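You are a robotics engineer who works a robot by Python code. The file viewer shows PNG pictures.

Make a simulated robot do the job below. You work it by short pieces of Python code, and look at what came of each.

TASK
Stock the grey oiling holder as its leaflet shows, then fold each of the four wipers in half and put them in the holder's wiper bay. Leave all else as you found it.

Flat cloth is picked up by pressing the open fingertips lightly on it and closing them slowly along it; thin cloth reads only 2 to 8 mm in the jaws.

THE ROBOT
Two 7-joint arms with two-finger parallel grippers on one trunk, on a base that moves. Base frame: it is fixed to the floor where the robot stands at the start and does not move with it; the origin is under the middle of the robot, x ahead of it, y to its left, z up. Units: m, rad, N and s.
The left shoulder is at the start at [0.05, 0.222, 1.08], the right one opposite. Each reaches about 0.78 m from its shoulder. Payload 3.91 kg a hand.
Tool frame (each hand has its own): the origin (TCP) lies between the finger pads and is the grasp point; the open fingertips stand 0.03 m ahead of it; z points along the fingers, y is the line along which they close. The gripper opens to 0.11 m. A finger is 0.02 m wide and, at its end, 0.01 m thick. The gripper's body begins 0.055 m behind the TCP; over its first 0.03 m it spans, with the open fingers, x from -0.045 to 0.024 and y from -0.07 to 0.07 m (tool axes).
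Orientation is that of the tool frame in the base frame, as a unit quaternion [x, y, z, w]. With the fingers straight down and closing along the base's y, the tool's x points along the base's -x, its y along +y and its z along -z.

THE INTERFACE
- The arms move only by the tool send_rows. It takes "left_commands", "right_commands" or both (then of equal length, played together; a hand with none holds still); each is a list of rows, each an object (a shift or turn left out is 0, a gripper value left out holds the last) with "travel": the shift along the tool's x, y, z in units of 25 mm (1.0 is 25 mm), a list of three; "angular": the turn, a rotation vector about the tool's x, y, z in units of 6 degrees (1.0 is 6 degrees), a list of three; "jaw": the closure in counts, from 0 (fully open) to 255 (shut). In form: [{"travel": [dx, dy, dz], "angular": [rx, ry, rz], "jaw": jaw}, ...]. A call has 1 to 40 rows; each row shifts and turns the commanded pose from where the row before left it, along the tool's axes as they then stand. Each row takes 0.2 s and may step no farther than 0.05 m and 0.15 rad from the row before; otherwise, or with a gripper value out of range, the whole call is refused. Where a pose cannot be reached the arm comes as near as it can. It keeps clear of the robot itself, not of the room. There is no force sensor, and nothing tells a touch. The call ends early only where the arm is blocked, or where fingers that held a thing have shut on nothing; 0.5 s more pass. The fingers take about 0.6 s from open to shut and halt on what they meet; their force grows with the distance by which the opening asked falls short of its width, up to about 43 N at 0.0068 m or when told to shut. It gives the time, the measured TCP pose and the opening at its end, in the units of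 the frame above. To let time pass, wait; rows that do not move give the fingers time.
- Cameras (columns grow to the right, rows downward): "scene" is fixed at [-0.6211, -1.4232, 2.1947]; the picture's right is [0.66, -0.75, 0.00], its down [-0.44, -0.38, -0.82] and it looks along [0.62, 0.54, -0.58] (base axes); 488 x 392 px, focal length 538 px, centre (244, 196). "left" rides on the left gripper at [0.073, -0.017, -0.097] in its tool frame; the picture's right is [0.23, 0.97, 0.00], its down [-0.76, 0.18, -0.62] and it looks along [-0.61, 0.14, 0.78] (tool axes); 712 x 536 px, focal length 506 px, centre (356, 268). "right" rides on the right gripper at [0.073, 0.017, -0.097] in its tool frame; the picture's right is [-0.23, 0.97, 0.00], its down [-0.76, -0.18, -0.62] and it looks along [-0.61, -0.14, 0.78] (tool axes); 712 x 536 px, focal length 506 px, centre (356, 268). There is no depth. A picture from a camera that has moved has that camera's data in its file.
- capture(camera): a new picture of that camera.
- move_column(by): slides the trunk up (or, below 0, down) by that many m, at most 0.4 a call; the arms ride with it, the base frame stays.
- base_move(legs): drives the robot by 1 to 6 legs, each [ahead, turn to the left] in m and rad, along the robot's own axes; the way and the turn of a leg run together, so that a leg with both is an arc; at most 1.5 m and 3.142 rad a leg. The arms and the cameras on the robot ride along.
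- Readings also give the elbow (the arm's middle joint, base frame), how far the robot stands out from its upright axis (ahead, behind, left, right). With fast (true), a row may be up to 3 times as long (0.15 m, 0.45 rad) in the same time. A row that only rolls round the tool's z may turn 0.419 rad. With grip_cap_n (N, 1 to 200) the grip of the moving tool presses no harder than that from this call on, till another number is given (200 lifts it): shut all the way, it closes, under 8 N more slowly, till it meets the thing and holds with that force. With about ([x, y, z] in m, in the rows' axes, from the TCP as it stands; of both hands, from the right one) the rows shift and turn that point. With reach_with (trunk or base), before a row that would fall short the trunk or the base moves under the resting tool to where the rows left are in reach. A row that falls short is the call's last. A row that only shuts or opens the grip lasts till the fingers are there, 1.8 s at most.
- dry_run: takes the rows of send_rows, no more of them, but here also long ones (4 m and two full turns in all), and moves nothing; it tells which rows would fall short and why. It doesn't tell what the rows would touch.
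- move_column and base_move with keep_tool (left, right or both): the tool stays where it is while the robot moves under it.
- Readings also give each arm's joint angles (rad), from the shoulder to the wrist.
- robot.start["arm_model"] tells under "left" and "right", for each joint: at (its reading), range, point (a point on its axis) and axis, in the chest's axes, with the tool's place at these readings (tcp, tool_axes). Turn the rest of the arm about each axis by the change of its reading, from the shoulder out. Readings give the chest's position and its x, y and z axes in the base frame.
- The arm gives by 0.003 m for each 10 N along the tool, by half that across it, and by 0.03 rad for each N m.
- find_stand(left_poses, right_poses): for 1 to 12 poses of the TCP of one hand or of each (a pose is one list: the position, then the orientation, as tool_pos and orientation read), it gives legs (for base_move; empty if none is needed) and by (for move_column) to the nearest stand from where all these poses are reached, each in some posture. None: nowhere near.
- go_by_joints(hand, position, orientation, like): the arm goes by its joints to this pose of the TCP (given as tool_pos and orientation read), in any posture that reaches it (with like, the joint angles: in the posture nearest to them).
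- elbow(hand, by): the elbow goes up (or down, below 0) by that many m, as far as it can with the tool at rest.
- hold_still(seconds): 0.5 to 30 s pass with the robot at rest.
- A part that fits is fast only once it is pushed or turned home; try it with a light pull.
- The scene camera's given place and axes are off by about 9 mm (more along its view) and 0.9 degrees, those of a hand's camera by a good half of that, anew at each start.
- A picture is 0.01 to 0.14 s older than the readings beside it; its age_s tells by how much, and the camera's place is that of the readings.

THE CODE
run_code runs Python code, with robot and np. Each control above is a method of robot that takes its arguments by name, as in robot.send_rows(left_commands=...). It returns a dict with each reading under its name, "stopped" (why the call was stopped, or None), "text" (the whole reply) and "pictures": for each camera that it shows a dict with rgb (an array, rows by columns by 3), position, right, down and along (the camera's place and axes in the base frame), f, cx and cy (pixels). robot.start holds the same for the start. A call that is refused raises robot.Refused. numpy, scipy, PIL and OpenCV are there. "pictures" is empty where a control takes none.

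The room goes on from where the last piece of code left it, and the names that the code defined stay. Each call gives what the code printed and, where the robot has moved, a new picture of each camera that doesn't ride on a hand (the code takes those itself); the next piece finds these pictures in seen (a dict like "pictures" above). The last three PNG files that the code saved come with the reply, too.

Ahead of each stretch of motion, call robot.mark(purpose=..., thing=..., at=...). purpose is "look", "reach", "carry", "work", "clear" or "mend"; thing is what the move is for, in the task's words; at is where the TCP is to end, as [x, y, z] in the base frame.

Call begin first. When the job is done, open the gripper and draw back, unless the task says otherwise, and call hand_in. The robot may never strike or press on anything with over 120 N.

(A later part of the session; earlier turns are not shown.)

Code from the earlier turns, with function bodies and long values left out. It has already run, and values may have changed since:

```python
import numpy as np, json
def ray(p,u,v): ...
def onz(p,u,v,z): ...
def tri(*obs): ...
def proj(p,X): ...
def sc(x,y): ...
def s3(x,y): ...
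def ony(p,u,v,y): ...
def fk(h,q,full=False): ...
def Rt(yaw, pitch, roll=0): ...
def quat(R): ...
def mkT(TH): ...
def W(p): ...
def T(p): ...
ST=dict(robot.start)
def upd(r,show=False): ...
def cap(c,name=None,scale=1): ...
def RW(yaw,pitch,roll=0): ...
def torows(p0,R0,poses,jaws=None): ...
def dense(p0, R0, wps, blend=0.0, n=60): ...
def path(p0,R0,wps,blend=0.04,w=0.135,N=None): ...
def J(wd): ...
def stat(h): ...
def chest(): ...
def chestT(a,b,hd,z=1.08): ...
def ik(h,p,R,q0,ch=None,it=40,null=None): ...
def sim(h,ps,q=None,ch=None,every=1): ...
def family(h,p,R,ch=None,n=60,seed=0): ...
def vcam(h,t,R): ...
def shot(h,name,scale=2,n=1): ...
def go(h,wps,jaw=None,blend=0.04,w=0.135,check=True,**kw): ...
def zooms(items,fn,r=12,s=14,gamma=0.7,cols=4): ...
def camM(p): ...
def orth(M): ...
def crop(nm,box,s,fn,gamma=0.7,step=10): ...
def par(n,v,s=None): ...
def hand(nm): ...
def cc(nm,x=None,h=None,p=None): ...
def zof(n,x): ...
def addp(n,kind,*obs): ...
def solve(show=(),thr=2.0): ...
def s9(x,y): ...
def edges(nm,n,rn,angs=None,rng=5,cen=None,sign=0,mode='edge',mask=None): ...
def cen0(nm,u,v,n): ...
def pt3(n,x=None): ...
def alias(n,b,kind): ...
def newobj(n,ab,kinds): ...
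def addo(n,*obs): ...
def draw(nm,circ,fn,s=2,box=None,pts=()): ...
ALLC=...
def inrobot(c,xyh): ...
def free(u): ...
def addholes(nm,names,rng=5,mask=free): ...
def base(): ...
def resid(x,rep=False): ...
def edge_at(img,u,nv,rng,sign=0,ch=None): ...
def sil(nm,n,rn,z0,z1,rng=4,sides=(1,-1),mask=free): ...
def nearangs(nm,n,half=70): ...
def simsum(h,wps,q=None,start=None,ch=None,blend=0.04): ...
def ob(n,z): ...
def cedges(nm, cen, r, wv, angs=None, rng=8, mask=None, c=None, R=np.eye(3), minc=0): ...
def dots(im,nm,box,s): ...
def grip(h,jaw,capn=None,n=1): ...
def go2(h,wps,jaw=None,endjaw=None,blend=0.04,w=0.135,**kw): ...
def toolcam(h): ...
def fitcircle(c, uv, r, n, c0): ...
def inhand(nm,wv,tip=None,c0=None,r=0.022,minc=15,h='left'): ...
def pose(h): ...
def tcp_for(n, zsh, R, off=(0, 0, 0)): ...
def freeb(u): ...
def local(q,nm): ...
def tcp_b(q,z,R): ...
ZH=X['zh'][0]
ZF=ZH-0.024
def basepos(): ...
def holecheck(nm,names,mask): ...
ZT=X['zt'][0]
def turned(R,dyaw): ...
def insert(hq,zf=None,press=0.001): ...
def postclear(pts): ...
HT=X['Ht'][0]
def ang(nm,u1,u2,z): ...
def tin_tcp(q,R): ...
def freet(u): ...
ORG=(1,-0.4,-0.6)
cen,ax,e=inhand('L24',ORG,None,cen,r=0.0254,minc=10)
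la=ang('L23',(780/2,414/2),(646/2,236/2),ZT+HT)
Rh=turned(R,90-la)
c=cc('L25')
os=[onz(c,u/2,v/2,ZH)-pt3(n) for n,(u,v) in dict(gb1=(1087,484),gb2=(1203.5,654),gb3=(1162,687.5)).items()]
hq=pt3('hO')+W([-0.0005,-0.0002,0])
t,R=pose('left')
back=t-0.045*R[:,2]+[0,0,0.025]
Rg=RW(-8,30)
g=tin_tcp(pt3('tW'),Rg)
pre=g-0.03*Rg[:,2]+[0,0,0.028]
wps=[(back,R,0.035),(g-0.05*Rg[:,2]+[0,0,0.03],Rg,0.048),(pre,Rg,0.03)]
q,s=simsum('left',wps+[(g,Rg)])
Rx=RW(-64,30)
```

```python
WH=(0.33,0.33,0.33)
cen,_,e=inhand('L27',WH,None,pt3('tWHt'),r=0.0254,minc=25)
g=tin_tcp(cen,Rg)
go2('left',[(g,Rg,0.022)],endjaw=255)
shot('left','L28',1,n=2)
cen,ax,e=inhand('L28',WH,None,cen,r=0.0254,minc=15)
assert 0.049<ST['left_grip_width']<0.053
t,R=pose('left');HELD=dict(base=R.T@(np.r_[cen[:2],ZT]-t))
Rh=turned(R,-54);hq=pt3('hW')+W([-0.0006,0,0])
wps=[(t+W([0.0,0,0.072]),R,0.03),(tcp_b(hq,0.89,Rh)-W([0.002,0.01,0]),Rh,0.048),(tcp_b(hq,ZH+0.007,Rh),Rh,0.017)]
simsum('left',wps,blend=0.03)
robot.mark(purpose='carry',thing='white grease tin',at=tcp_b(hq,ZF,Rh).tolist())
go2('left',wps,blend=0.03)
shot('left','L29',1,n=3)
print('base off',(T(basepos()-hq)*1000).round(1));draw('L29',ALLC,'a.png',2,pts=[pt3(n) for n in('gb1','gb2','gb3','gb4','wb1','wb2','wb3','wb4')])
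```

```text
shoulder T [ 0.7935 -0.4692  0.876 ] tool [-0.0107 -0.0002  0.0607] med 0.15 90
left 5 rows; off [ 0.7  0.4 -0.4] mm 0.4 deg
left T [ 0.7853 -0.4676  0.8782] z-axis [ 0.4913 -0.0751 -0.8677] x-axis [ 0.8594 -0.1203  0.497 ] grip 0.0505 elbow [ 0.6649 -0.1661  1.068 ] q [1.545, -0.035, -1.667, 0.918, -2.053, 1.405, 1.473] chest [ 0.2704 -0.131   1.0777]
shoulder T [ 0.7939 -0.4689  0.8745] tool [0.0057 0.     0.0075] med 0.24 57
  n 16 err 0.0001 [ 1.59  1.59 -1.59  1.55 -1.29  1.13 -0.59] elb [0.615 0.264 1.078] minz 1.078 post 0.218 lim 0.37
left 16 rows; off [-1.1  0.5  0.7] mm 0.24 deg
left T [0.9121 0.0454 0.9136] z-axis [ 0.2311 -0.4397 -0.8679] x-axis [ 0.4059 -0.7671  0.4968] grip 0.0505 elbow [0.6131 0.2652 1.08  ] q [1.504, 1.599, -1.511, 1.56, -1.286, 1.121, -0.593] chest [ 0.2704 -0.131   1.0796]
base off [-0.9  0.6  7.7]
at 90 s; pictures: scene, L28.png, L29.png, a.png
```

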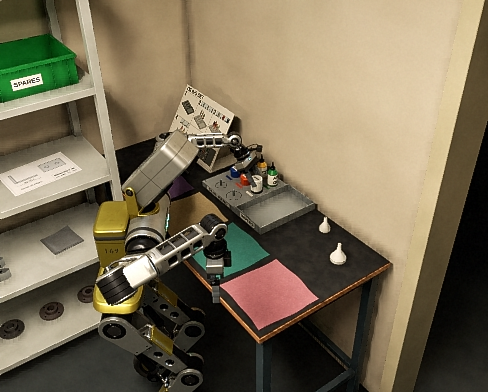

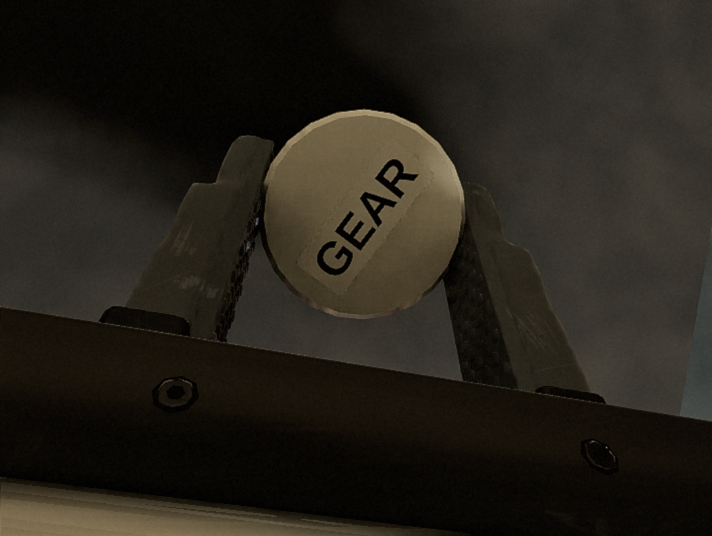

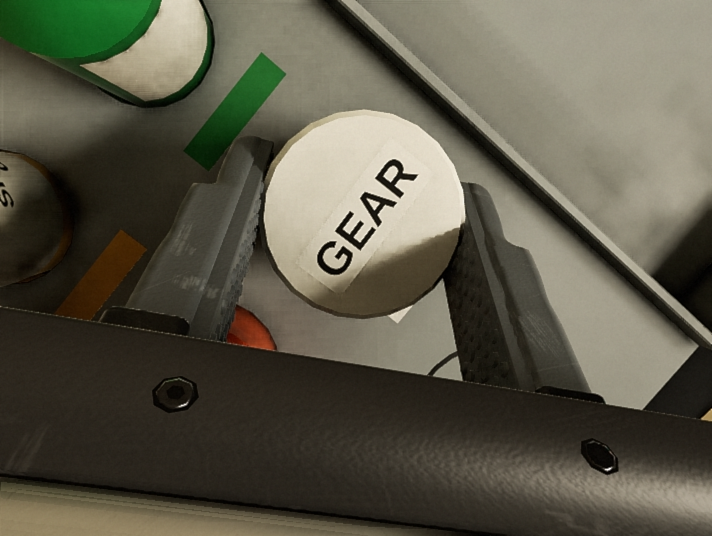

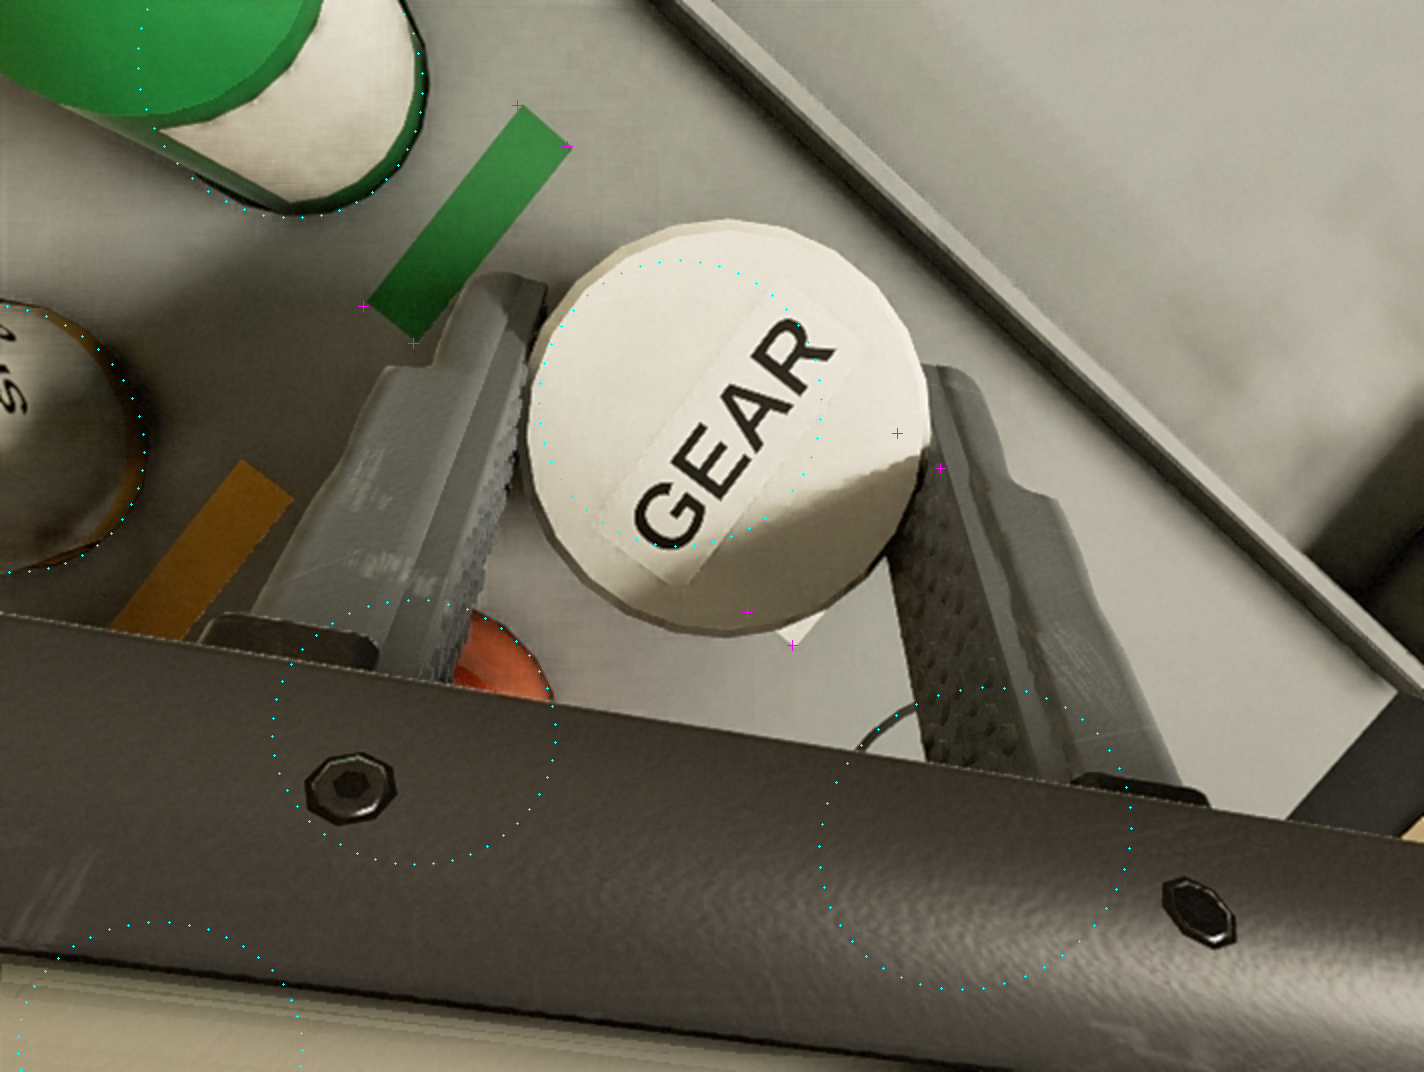

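```python
c=cc('L29');os=[onz(c,u/2,v/2,ZH)-pt3(n) for n,(u,v) in dict(gb1=(368,303),gb2=(523,103),gb3=(572.5,147.5),gb4=(416,342),wb2=(795.5,645)).items()]
print([(T(o)*1000).round(2) for o in os])
hq=pt3('hW')+np.mean(os,0)
insert(hq)
shot('left','L30',1)
c=cc('S2')
crop('S2',(310,208,355,272),16,'a.png',gamma=1.5,step=5)
for n,(u,v) in dict(S=(324.7,228.8),L=(338.0,258.8)).items(): print(n,T(onz(c,u,v,ZT+0.005)))
print(T(onz(cc('L4'),644/2,45/2,ZT+0.005)),T(onz(cc('L3'),1385/2,433/2,ZT+0.005)))
```

```text
[array([-0.23, -0.94,  0.  ]), array([-0.45, -0.89,  0.  ]), array([-0.71, -0.47,  0.  ]), array([-0.2 , -0.47,  0.  ]), array([-0.42, -0.55,  0.  ])]
left 3 rows; off [ 0.1 -0.5 -0.4] mm 0.0 deg
left T [0.9133 0.0436 0.8985] z-axis [ 0.2311 -0.4397 -0.8679] x-axis [ 0.4059 -0.7671  0.4968] grip 0.0505 elbow [0.6143 0.2645 1.079 ] q [1.477, 1.59, -1.532, 1.555, -1.278, 1.073, -0.607] chest [ 0.2705 -0.1309  1.0796]
entry off [ 0.1 -0.5 -0.4] 0.0
left 2 rows; off [-0.3 -0.5  1.4] mm 0.11 deg
left T [0.9128 0.0436 0.8823] z-axis [ 0.2302 -0.4414 -0.8673] x-axis [ 0.406  -0.7664  0.4978] grip 0.0505 elbow [0.6155 0.2637 1.078 ] q [1.443, 1.587, -1.553, 1.552, -1.265, 1.021, -0.628] chest [ 0.2703 -0.131   1.0796]
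seat off [-0.4 -0.6  0.4]
S [ 0.9949 -0.3212  0.822 ]
L [ 0.9114 -0.4855  0.822 ]
[ 0.9088 -0.4835  0.822 ] [ 0.9964 -0.3211  0.822 ]
at 91 s; pictures: scene, L30.png, a.png
```

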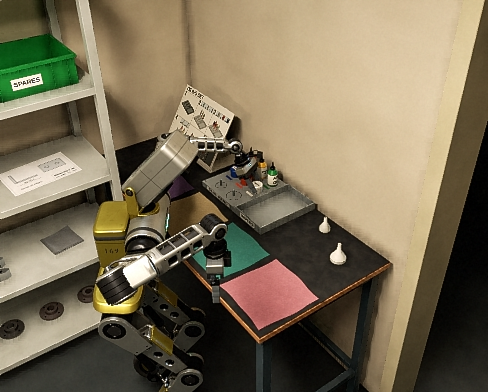

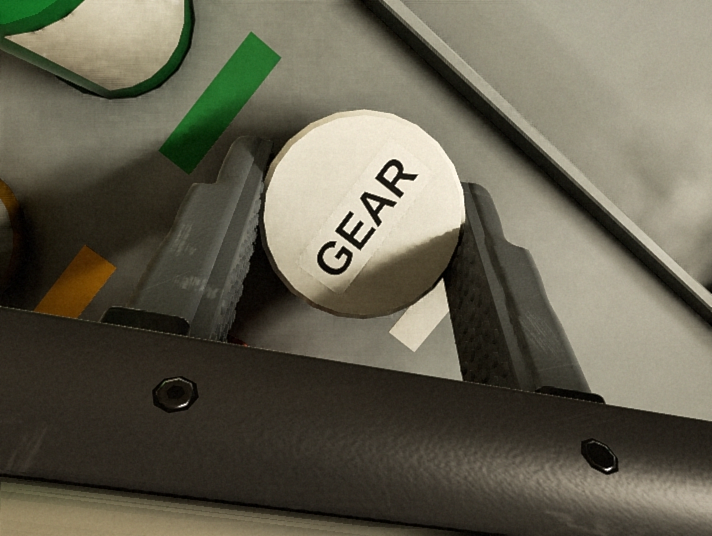

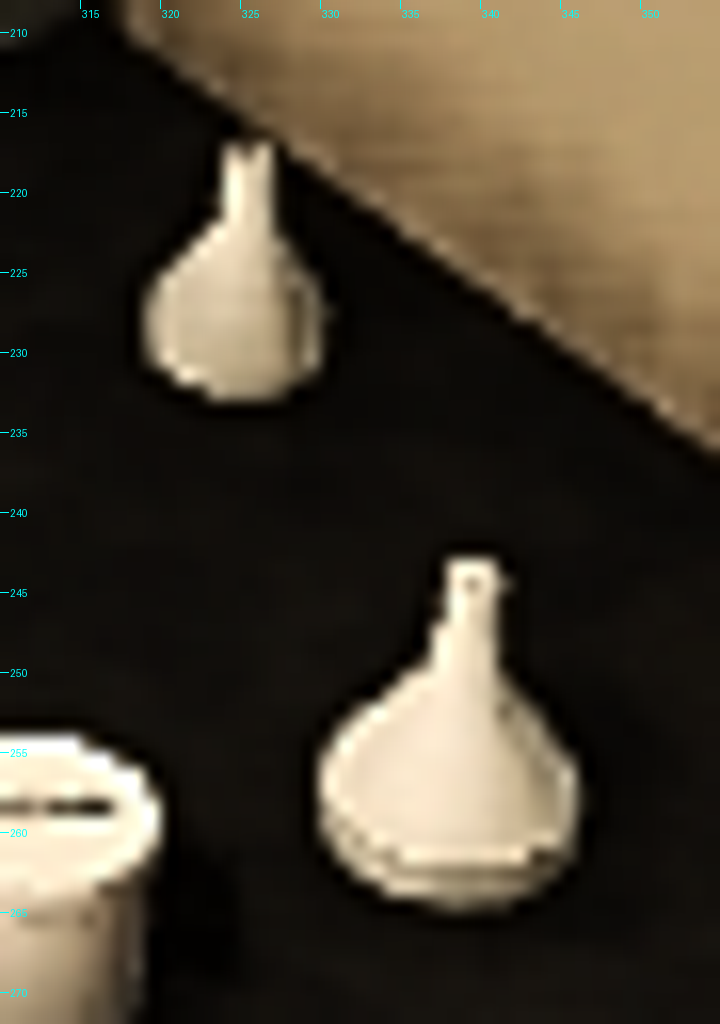

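```python
t,R=pose('left');back=t-0.045*R[:,2]+[0,0,0.03]
robot.mark(purpose='clear',thing='white grease tin',at=back.tolist())
grip('left',J(0.068))
def fun_tcp(q,z,R): return np.r_[q[:2],z]-0.02*R[:,2]
fS=W([0.9955,-0.321,ZT]);Rg=RW(-33,36);g=fun_tcp(fS,ZT+0.054,Rg);pre=g-0.035*Rg[:,2]+[0,0,0.012]
wps=[(back,R,0.035),(W([0.92,-0.12,0.955]),RW(-45,33),0.048),(pre,Rg,0.04)]
simsum('left',wps+[(g,Rg)])
robot.mark(purpose='reach',thing='small funnel',at=g.tolist())
go2('left',wps,jaw=lambda p:J(0.068) if T(p)[1]>-0.02 else J(0.04))
shot('left','L31',n=2)
draw('L31',[(fS,0.023),(fS+[0,0,0.066],0.005),(fS+[0,0,0.038],0.007)],'a.png',2)
```

```text
left grip 0.0683 T [0.9126 0.0439 0.8809]
  n 12 err 0.0001 [ 1.48  0.53 -1.52  0.98 -1.97  0.98  0.58] elb [ 0.731 -0.014  1.055] minz 1.055 post 0.208 lim 0.79
left 11 rows; off [ 1.1  0.6 -1.2] mm 0.32 deg
left T [ 0.9695 -0.3028  0.9263] z-axis [ 0.4896 -0.3172 -0.8122] x-axis [ 0.6817 -0.4416  0.5833] grip 0.0405 elbow [0.7344 0.01   1.072 ] q [1.534, 0.609, -1.504, 1.14, -1.97, 1.077, 0.635] chest [ 0.2703 -0.1307  1.0803]
at 94 s; pictures: scene, L31.png, a.png
```

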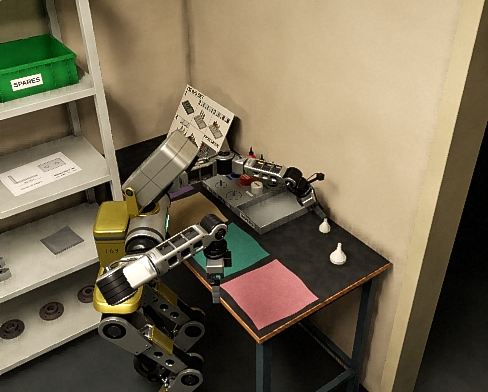

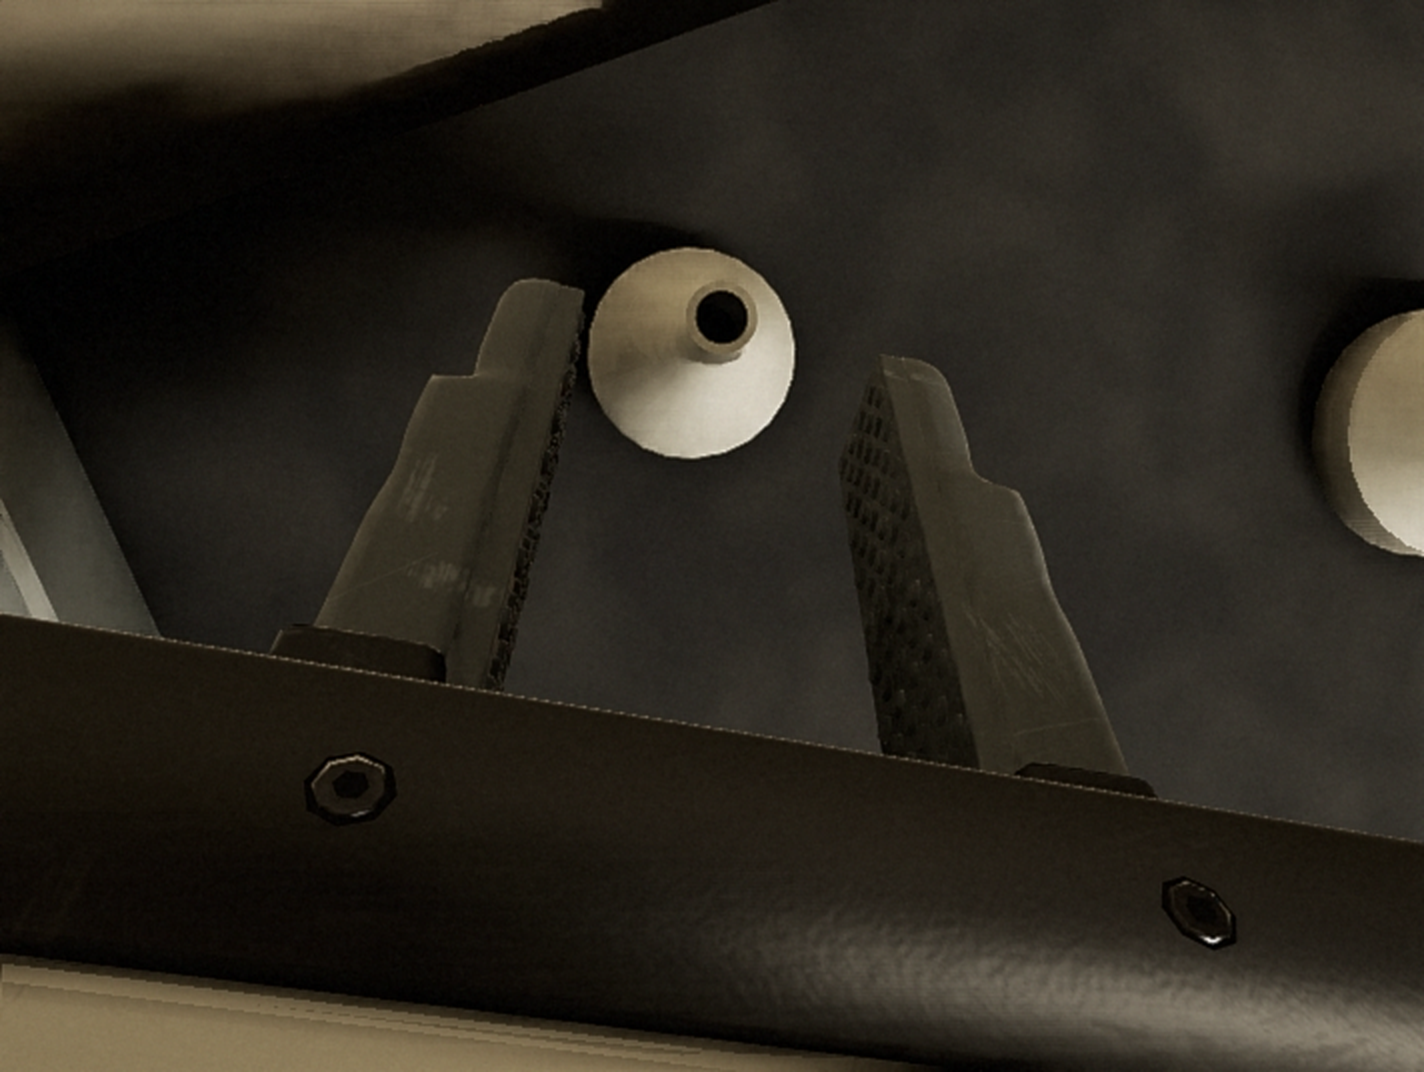

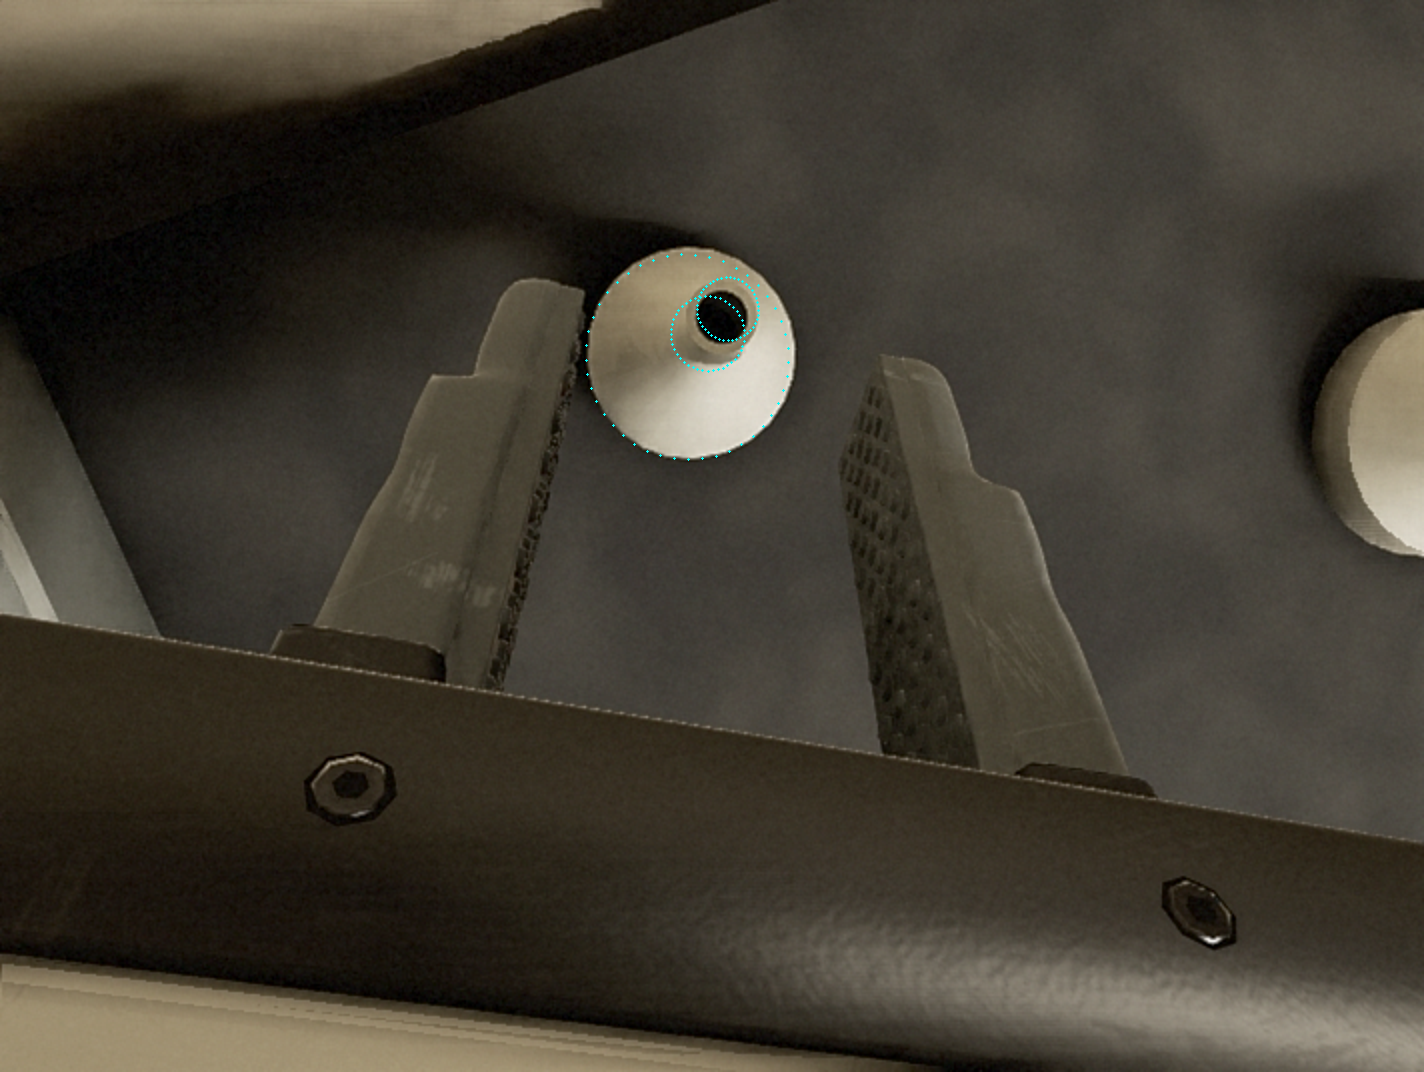

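```python
tp,_=tri((cc('L31'),361,158.5),(cc('S2'),325.5,217.6));print('tip',T(tp),tp[2]-ZT,_)
print('rim',T(onz(cc('L31'),346,176.5,ZT+0.008)))
o,d=ray(cc('L1'),360+580/4,120+577/4);pl=pt3('pL');s=((pl-o)[:2]@d[:2])/(d[:2]@d[:2]);print('peg h',(o+s*d)[2]-ZH)
HF=tp[2]-ZT
fS=onz(cc('L31'),361,158.5,tp[2])
g=fun_tcp(fS,ZT+HF-0.009,Rg)
go2('left',[(g,Rg,0.02)],endjaw=255,grip_cap_n=10)
shot('left','L32',2,n=2)
```

```text
tip [ 0.9949 -0.3201  0.8789] 0.06194573449572682 [0.00030219996452964887, 0.00030219996453003317]
rim [ 0.9956 -0.321   0.825 ]
peg h 0.029735654833323633
left 5 rows; off [ 0.2 -0.3  0.4] mm 0.27 deg
left T [ 0.9855 -0.3143  0.8866] z-axis [ 0.4931 -0.3242 -0.8073] x-axis [ 0.6763 -0.4408  0.5901] grip 0.0146 elbow [ 0.7305 -0.0117  1.053 ] q [1.464, 0.534, -1.508, 0.991, -1.981, 0.974, 0.581] chest [ 0.2703 -0.131   1.0803]
at 98 s; pictures: scene, L32.png
```

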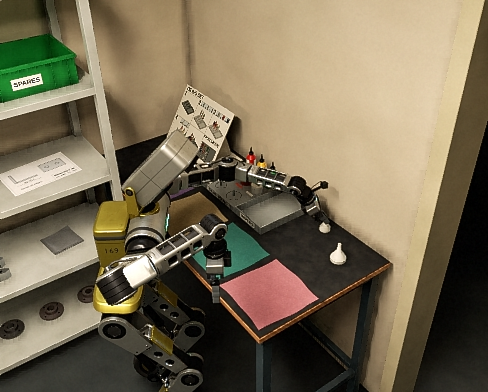

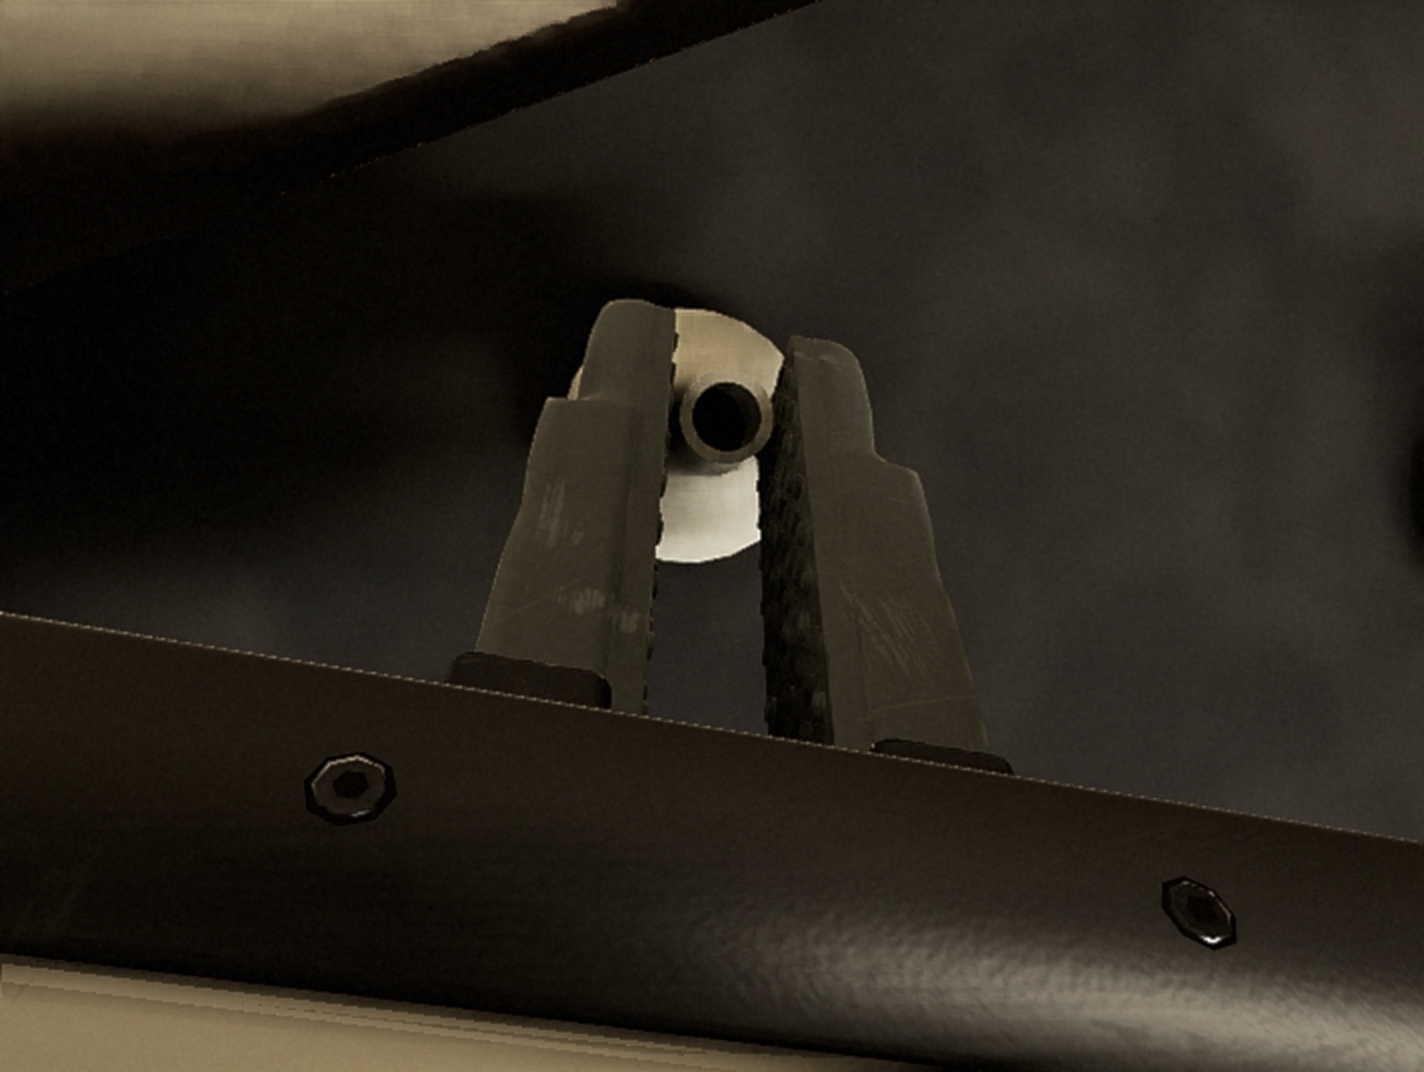

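```python
t,R=pose('left');ax=onz(cc('L32'),363.2,208.2,ZT+HF);print(T(ax))
HELD=dict(base=R.T@(np.r_[ax[:2],ZT]-t))
Rh=turned(R,48);hq=pt3('pS')+W([-0.0005,0,0])
wps=[(t+W([-0.01,0,0.075]),R,0.03),(tcp_b(W([0.83,0.0,0]),0.895,turned(R,35)),turned(R,35),0.048),(tcp_b(hq,0.895,Rh),Rh,0.04),(tcp_b(hq,ZH+0.036,Rh),Rh,0.015)]
simsum('left',wps,blend=0.04)
robot.mark(purpose='carry',thing='small funnel',at=tcp_b(hq,ZH,Rh).tolist())
go2('left',wps,blend=0.04)
shot('left','L33',1,n=2)
print('base off',(T(basepos()-hq)*1000).round(1));draw('L33',ALLC,'a.png',2,pts=[pt3('pS')+[0,0,0.03],pt3('pL')+[0,0,0.03]])
```

```text
[ 0.9954 -0.3206  0.8789]
  n 15 err 0.0001 [ 1.65  2.1  -1.53  2.27 -2.07  1.35  1.06] elb [0.475 0.321 1.07 ] minz 1.067 post 0.078 lim 0.19
left 15 rows; off [-3.1 -0.8  0.9] mm 0.39 deg
left T [0.8003 0.164  0.9512] z-axis [ 0.5705  0.1558 -0.8064] x-axis [0.7788 0.2092 0.5914] grip 0.0143 elbow [0.4724 0.3208 1.069 ] q [1.653, 2.11, -1.524, 2.286, -2.072, 1.363, 1.058] chest [ 0.2704 -0.131   1.0796]
base off [-3.1 -0.5 36.9]
at 101 s; pictures: scene, L33.png, a.png
```

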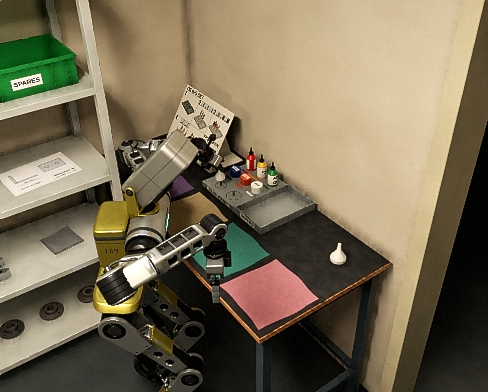

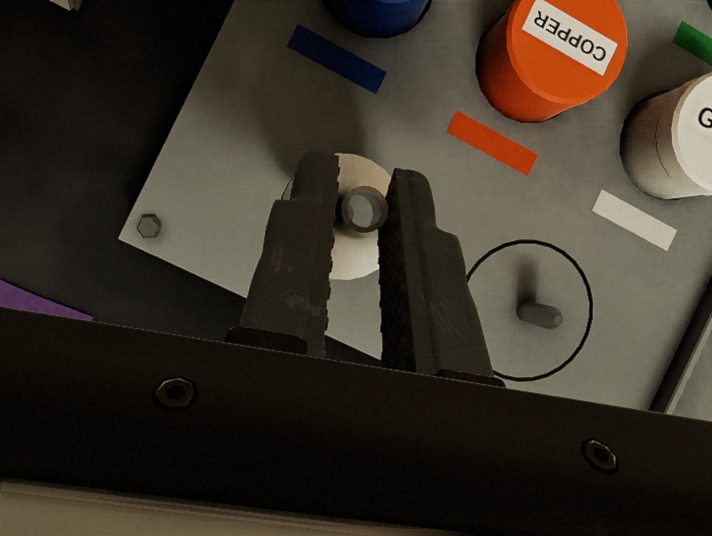

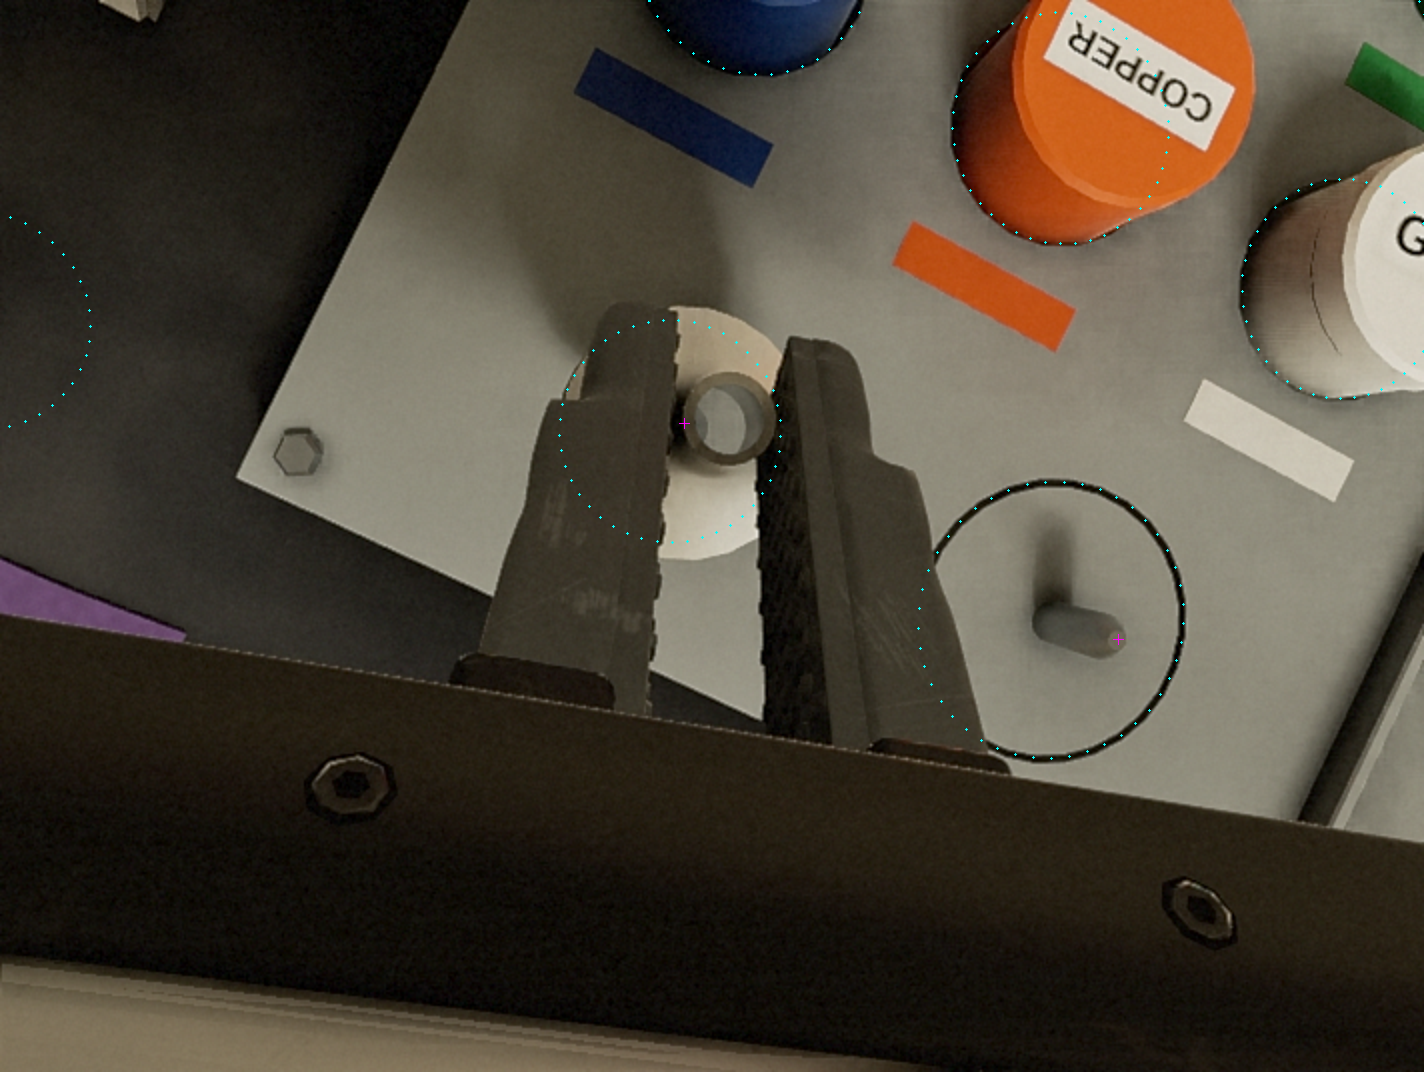

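```python
t,R=pose('left')
go2('left',[(tcp_b(hq,ZH+0.025,R),R,0.012),(tcp_b(hq,ZH+0.0002,R),R,0.009)],blend=0)
print('base off',(T(basepos()-hq)*1000).round(1))
shot('left','L34',2)
```

```text
left 4 rows; off [ 0.3 -0.3  0.9] mm 0.0 deg
left T [0.8037 0.1642 0.9154] z-axis [ 0.5705  0.1558 -0.8064] x-axis [0.7788 0.2092 0.5914] grip 0.0143 elbow [0.4734 0.3211 1.069 ] q [1.613, 2.107, -1.627, 2.278, -2.161, 1.26, 1.119] chest [ 0.2703 -0.1309  1.0759]
base off [ 0.3 -0.3  1.1]
at 102 s; pictures: scene, L34.png
```

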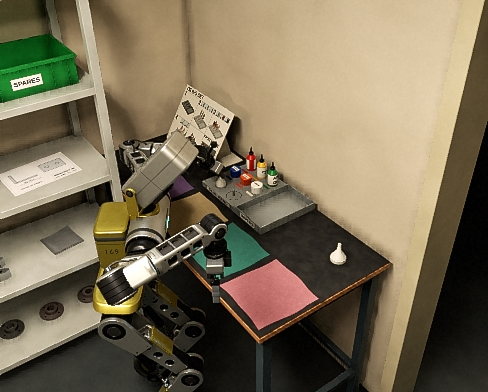

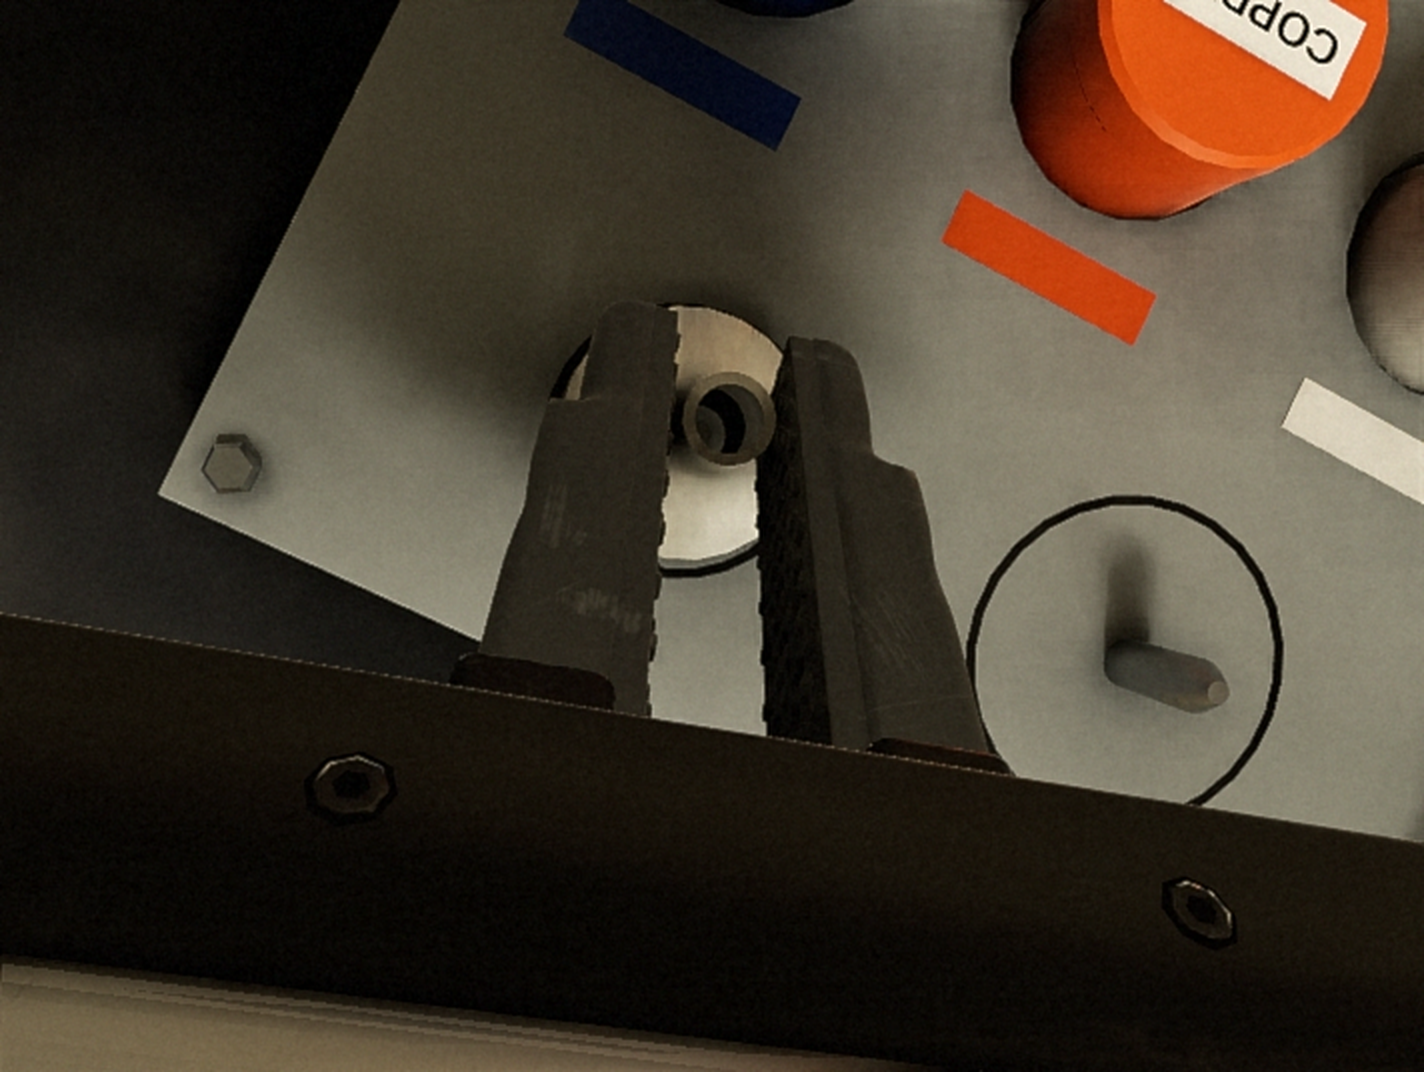

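```python
t,R=pose('left');back=t+[0,0,0.05]
robot.mark(purpose='clear',thing='small funnel',at=back.tolist())
grip('left',J(0.04))
fL=W([0.9095,-0.484,ZT]);Rg=RW(-47,45);g=fun_tcp(fL,ZT+0.067,Rg);pre=g-0.03*Rg[:,2]+[0,0,0.018]
wps=[(back,R,0.03),(W([0.85,-0.2,0.965]),RW(-25,42),0.048),(pre,Rg,0.042)]
simsum('left',wps+[(g,Rg)])
robot.mark(purpose='reach',thing='large funnel',at=g.tolist())
go2('left',wps)
shot('left','L35',n=2)
```

```text
left grip 0.0402 T [0.804  0.164  0.9144]
  n 17 err 0.0001 [ 1.47  0.2  -1.52  0.87 -2.08  0.84  0.61] elb [ 0.702 -0.107  1.047] minz 1.047 post 0.079 lim 0.19
left 16 rows; off [ 1.  -0.2  0.1] mm 0.37 deg
left T [ 0.8864 -0.4583  0.9375] z-axis [ 0.4811 -0.5148 -0.7096] x-axis [ 0.4879 -0.5153  0.7046] grip 0.0402 elbow [ 0.7142 -0.0827  1.068 ] q [1.543, 0.293, -1.531, 1.058, -2.077, 0.935, 0.696] chest [ 0.2704 -0.1307  1.0756]
at 106 s; pictures: scene, L35.png
```

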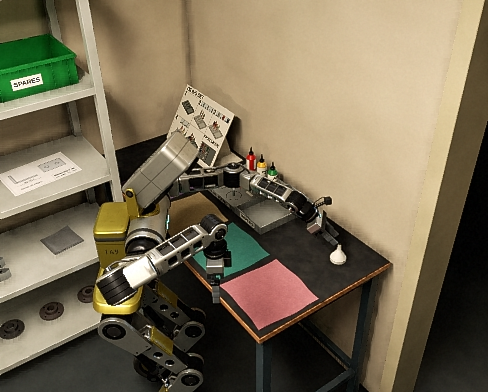

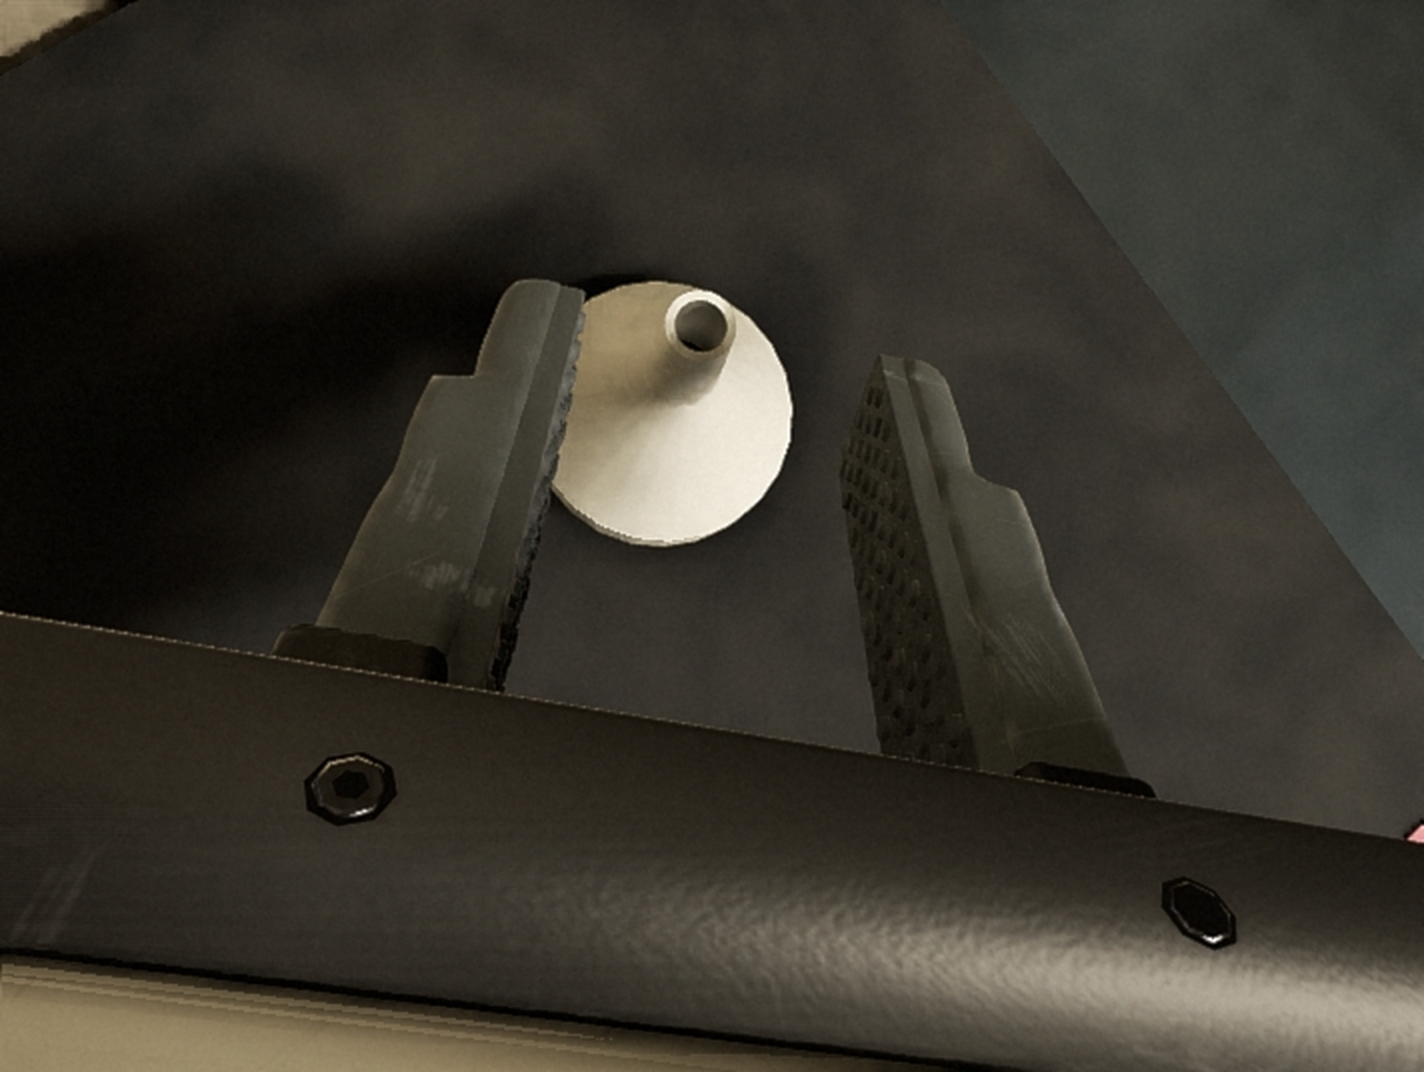

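```python
tp,_=tri((cc('L35'),350.5,162.3),(cc('S2'),339.5,244.3));print('tip',T(tp),tp[2]-ZT,_)
print('rim',T(onz(cc('L35'),661/2,411/2,ZT+0.009)))
HF=tp[2]-ZT;assert 0.065<HF<0.085
fL=onz(cc('L35'),350.5,162.3,tp[2])
g=fun_tcp(fL,ZT+HF-0.010,Rg)
go2('left',[(g,Rg,0.02)],endjaw=255)
shot('left','L36',1,n=2)
assert 0.010<ST['left_grip_width']<0.018
t,R=pose('left');HELD=dict(base=R.T@(np.r_[fL[:2],ZT]-t))
HELD['base'][1]=0
Rh=turned(R,15);hq=pt3('pL')+W([-0.0005,0,0])
wps=[(t+W([-0.008,0.01,0.072]),R,0.03),(tcp_b(hq,0.893,Rh),Rh,0.048),(tcp_b(hq,ZH+0.036,Rh),Rh,0.015)]
simsum('left',wps,blend=0.04)
robot.mark(purpose='carry',thing='large funnel',at=tcp_b(hq,ZH,Rh).tolist())
go2('left',wps,blend=0.04)
shot('left','L37',1,n=2)
print('base off',(T(basepos()-hq)*1000).round(1));draw('L37',ALLC+[(basepos()+[0,0,0.009],0.031)],'a.png',2,pts=[pt3('pL')+[0,0,0.03],basepos()+[0,0,HF]])
```

```text
tip [ 0.9129 -0.4836  0.8921] 0.07514006925350525 [0.00044492393034517845, 0.0004449239303450728]
rim [ 0.9134 -0.4838  0.826 ]
left 5 rows; off [1.3 0.3 0.2] mm 0.46 deg
left T [ 0.9049 -0.4733  0.8965] z-axis [ 0.4891 -0.5154 -0.7037] x-axis [ 0.4806 -0.514   0.7105] grip 0.0138 elbow [ 0.7018 -0.1074  1.047 ] q [1.471, 0.197, -1.538, 0.85, -2.075, 0.82, 0.607] chest [ 0.2704 -0.131   1.0756]
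  n 15 err 0.0001 [ 1.63  2.15 -1.53  2.29 -1.71  0.88  0.23] elb [0.461 0.322 1.068] minz 1.061 post 0.071 lim 0.21
left 15 rows; off [2.8 0.4 0.7] mm 0.15 deg
left T [0.8057 0.0748 0.9609] z-axis [ 0.6063 -0.3731 -0.7022] x-axis [ 0.5963 -0.3708  0.712 ] grip 0.0135 elbow [0.4617 0.3223 1.068 ] q [1.634, 2.145, -1.539, 2.274, -1.7, 0.878, 0.218] chest [ 0.2704 -0.131   1.0766]
base off [ 2.8  0.2 36.7]
at 113 s; pictures: scene, L36.png, L37.png, a.png
```

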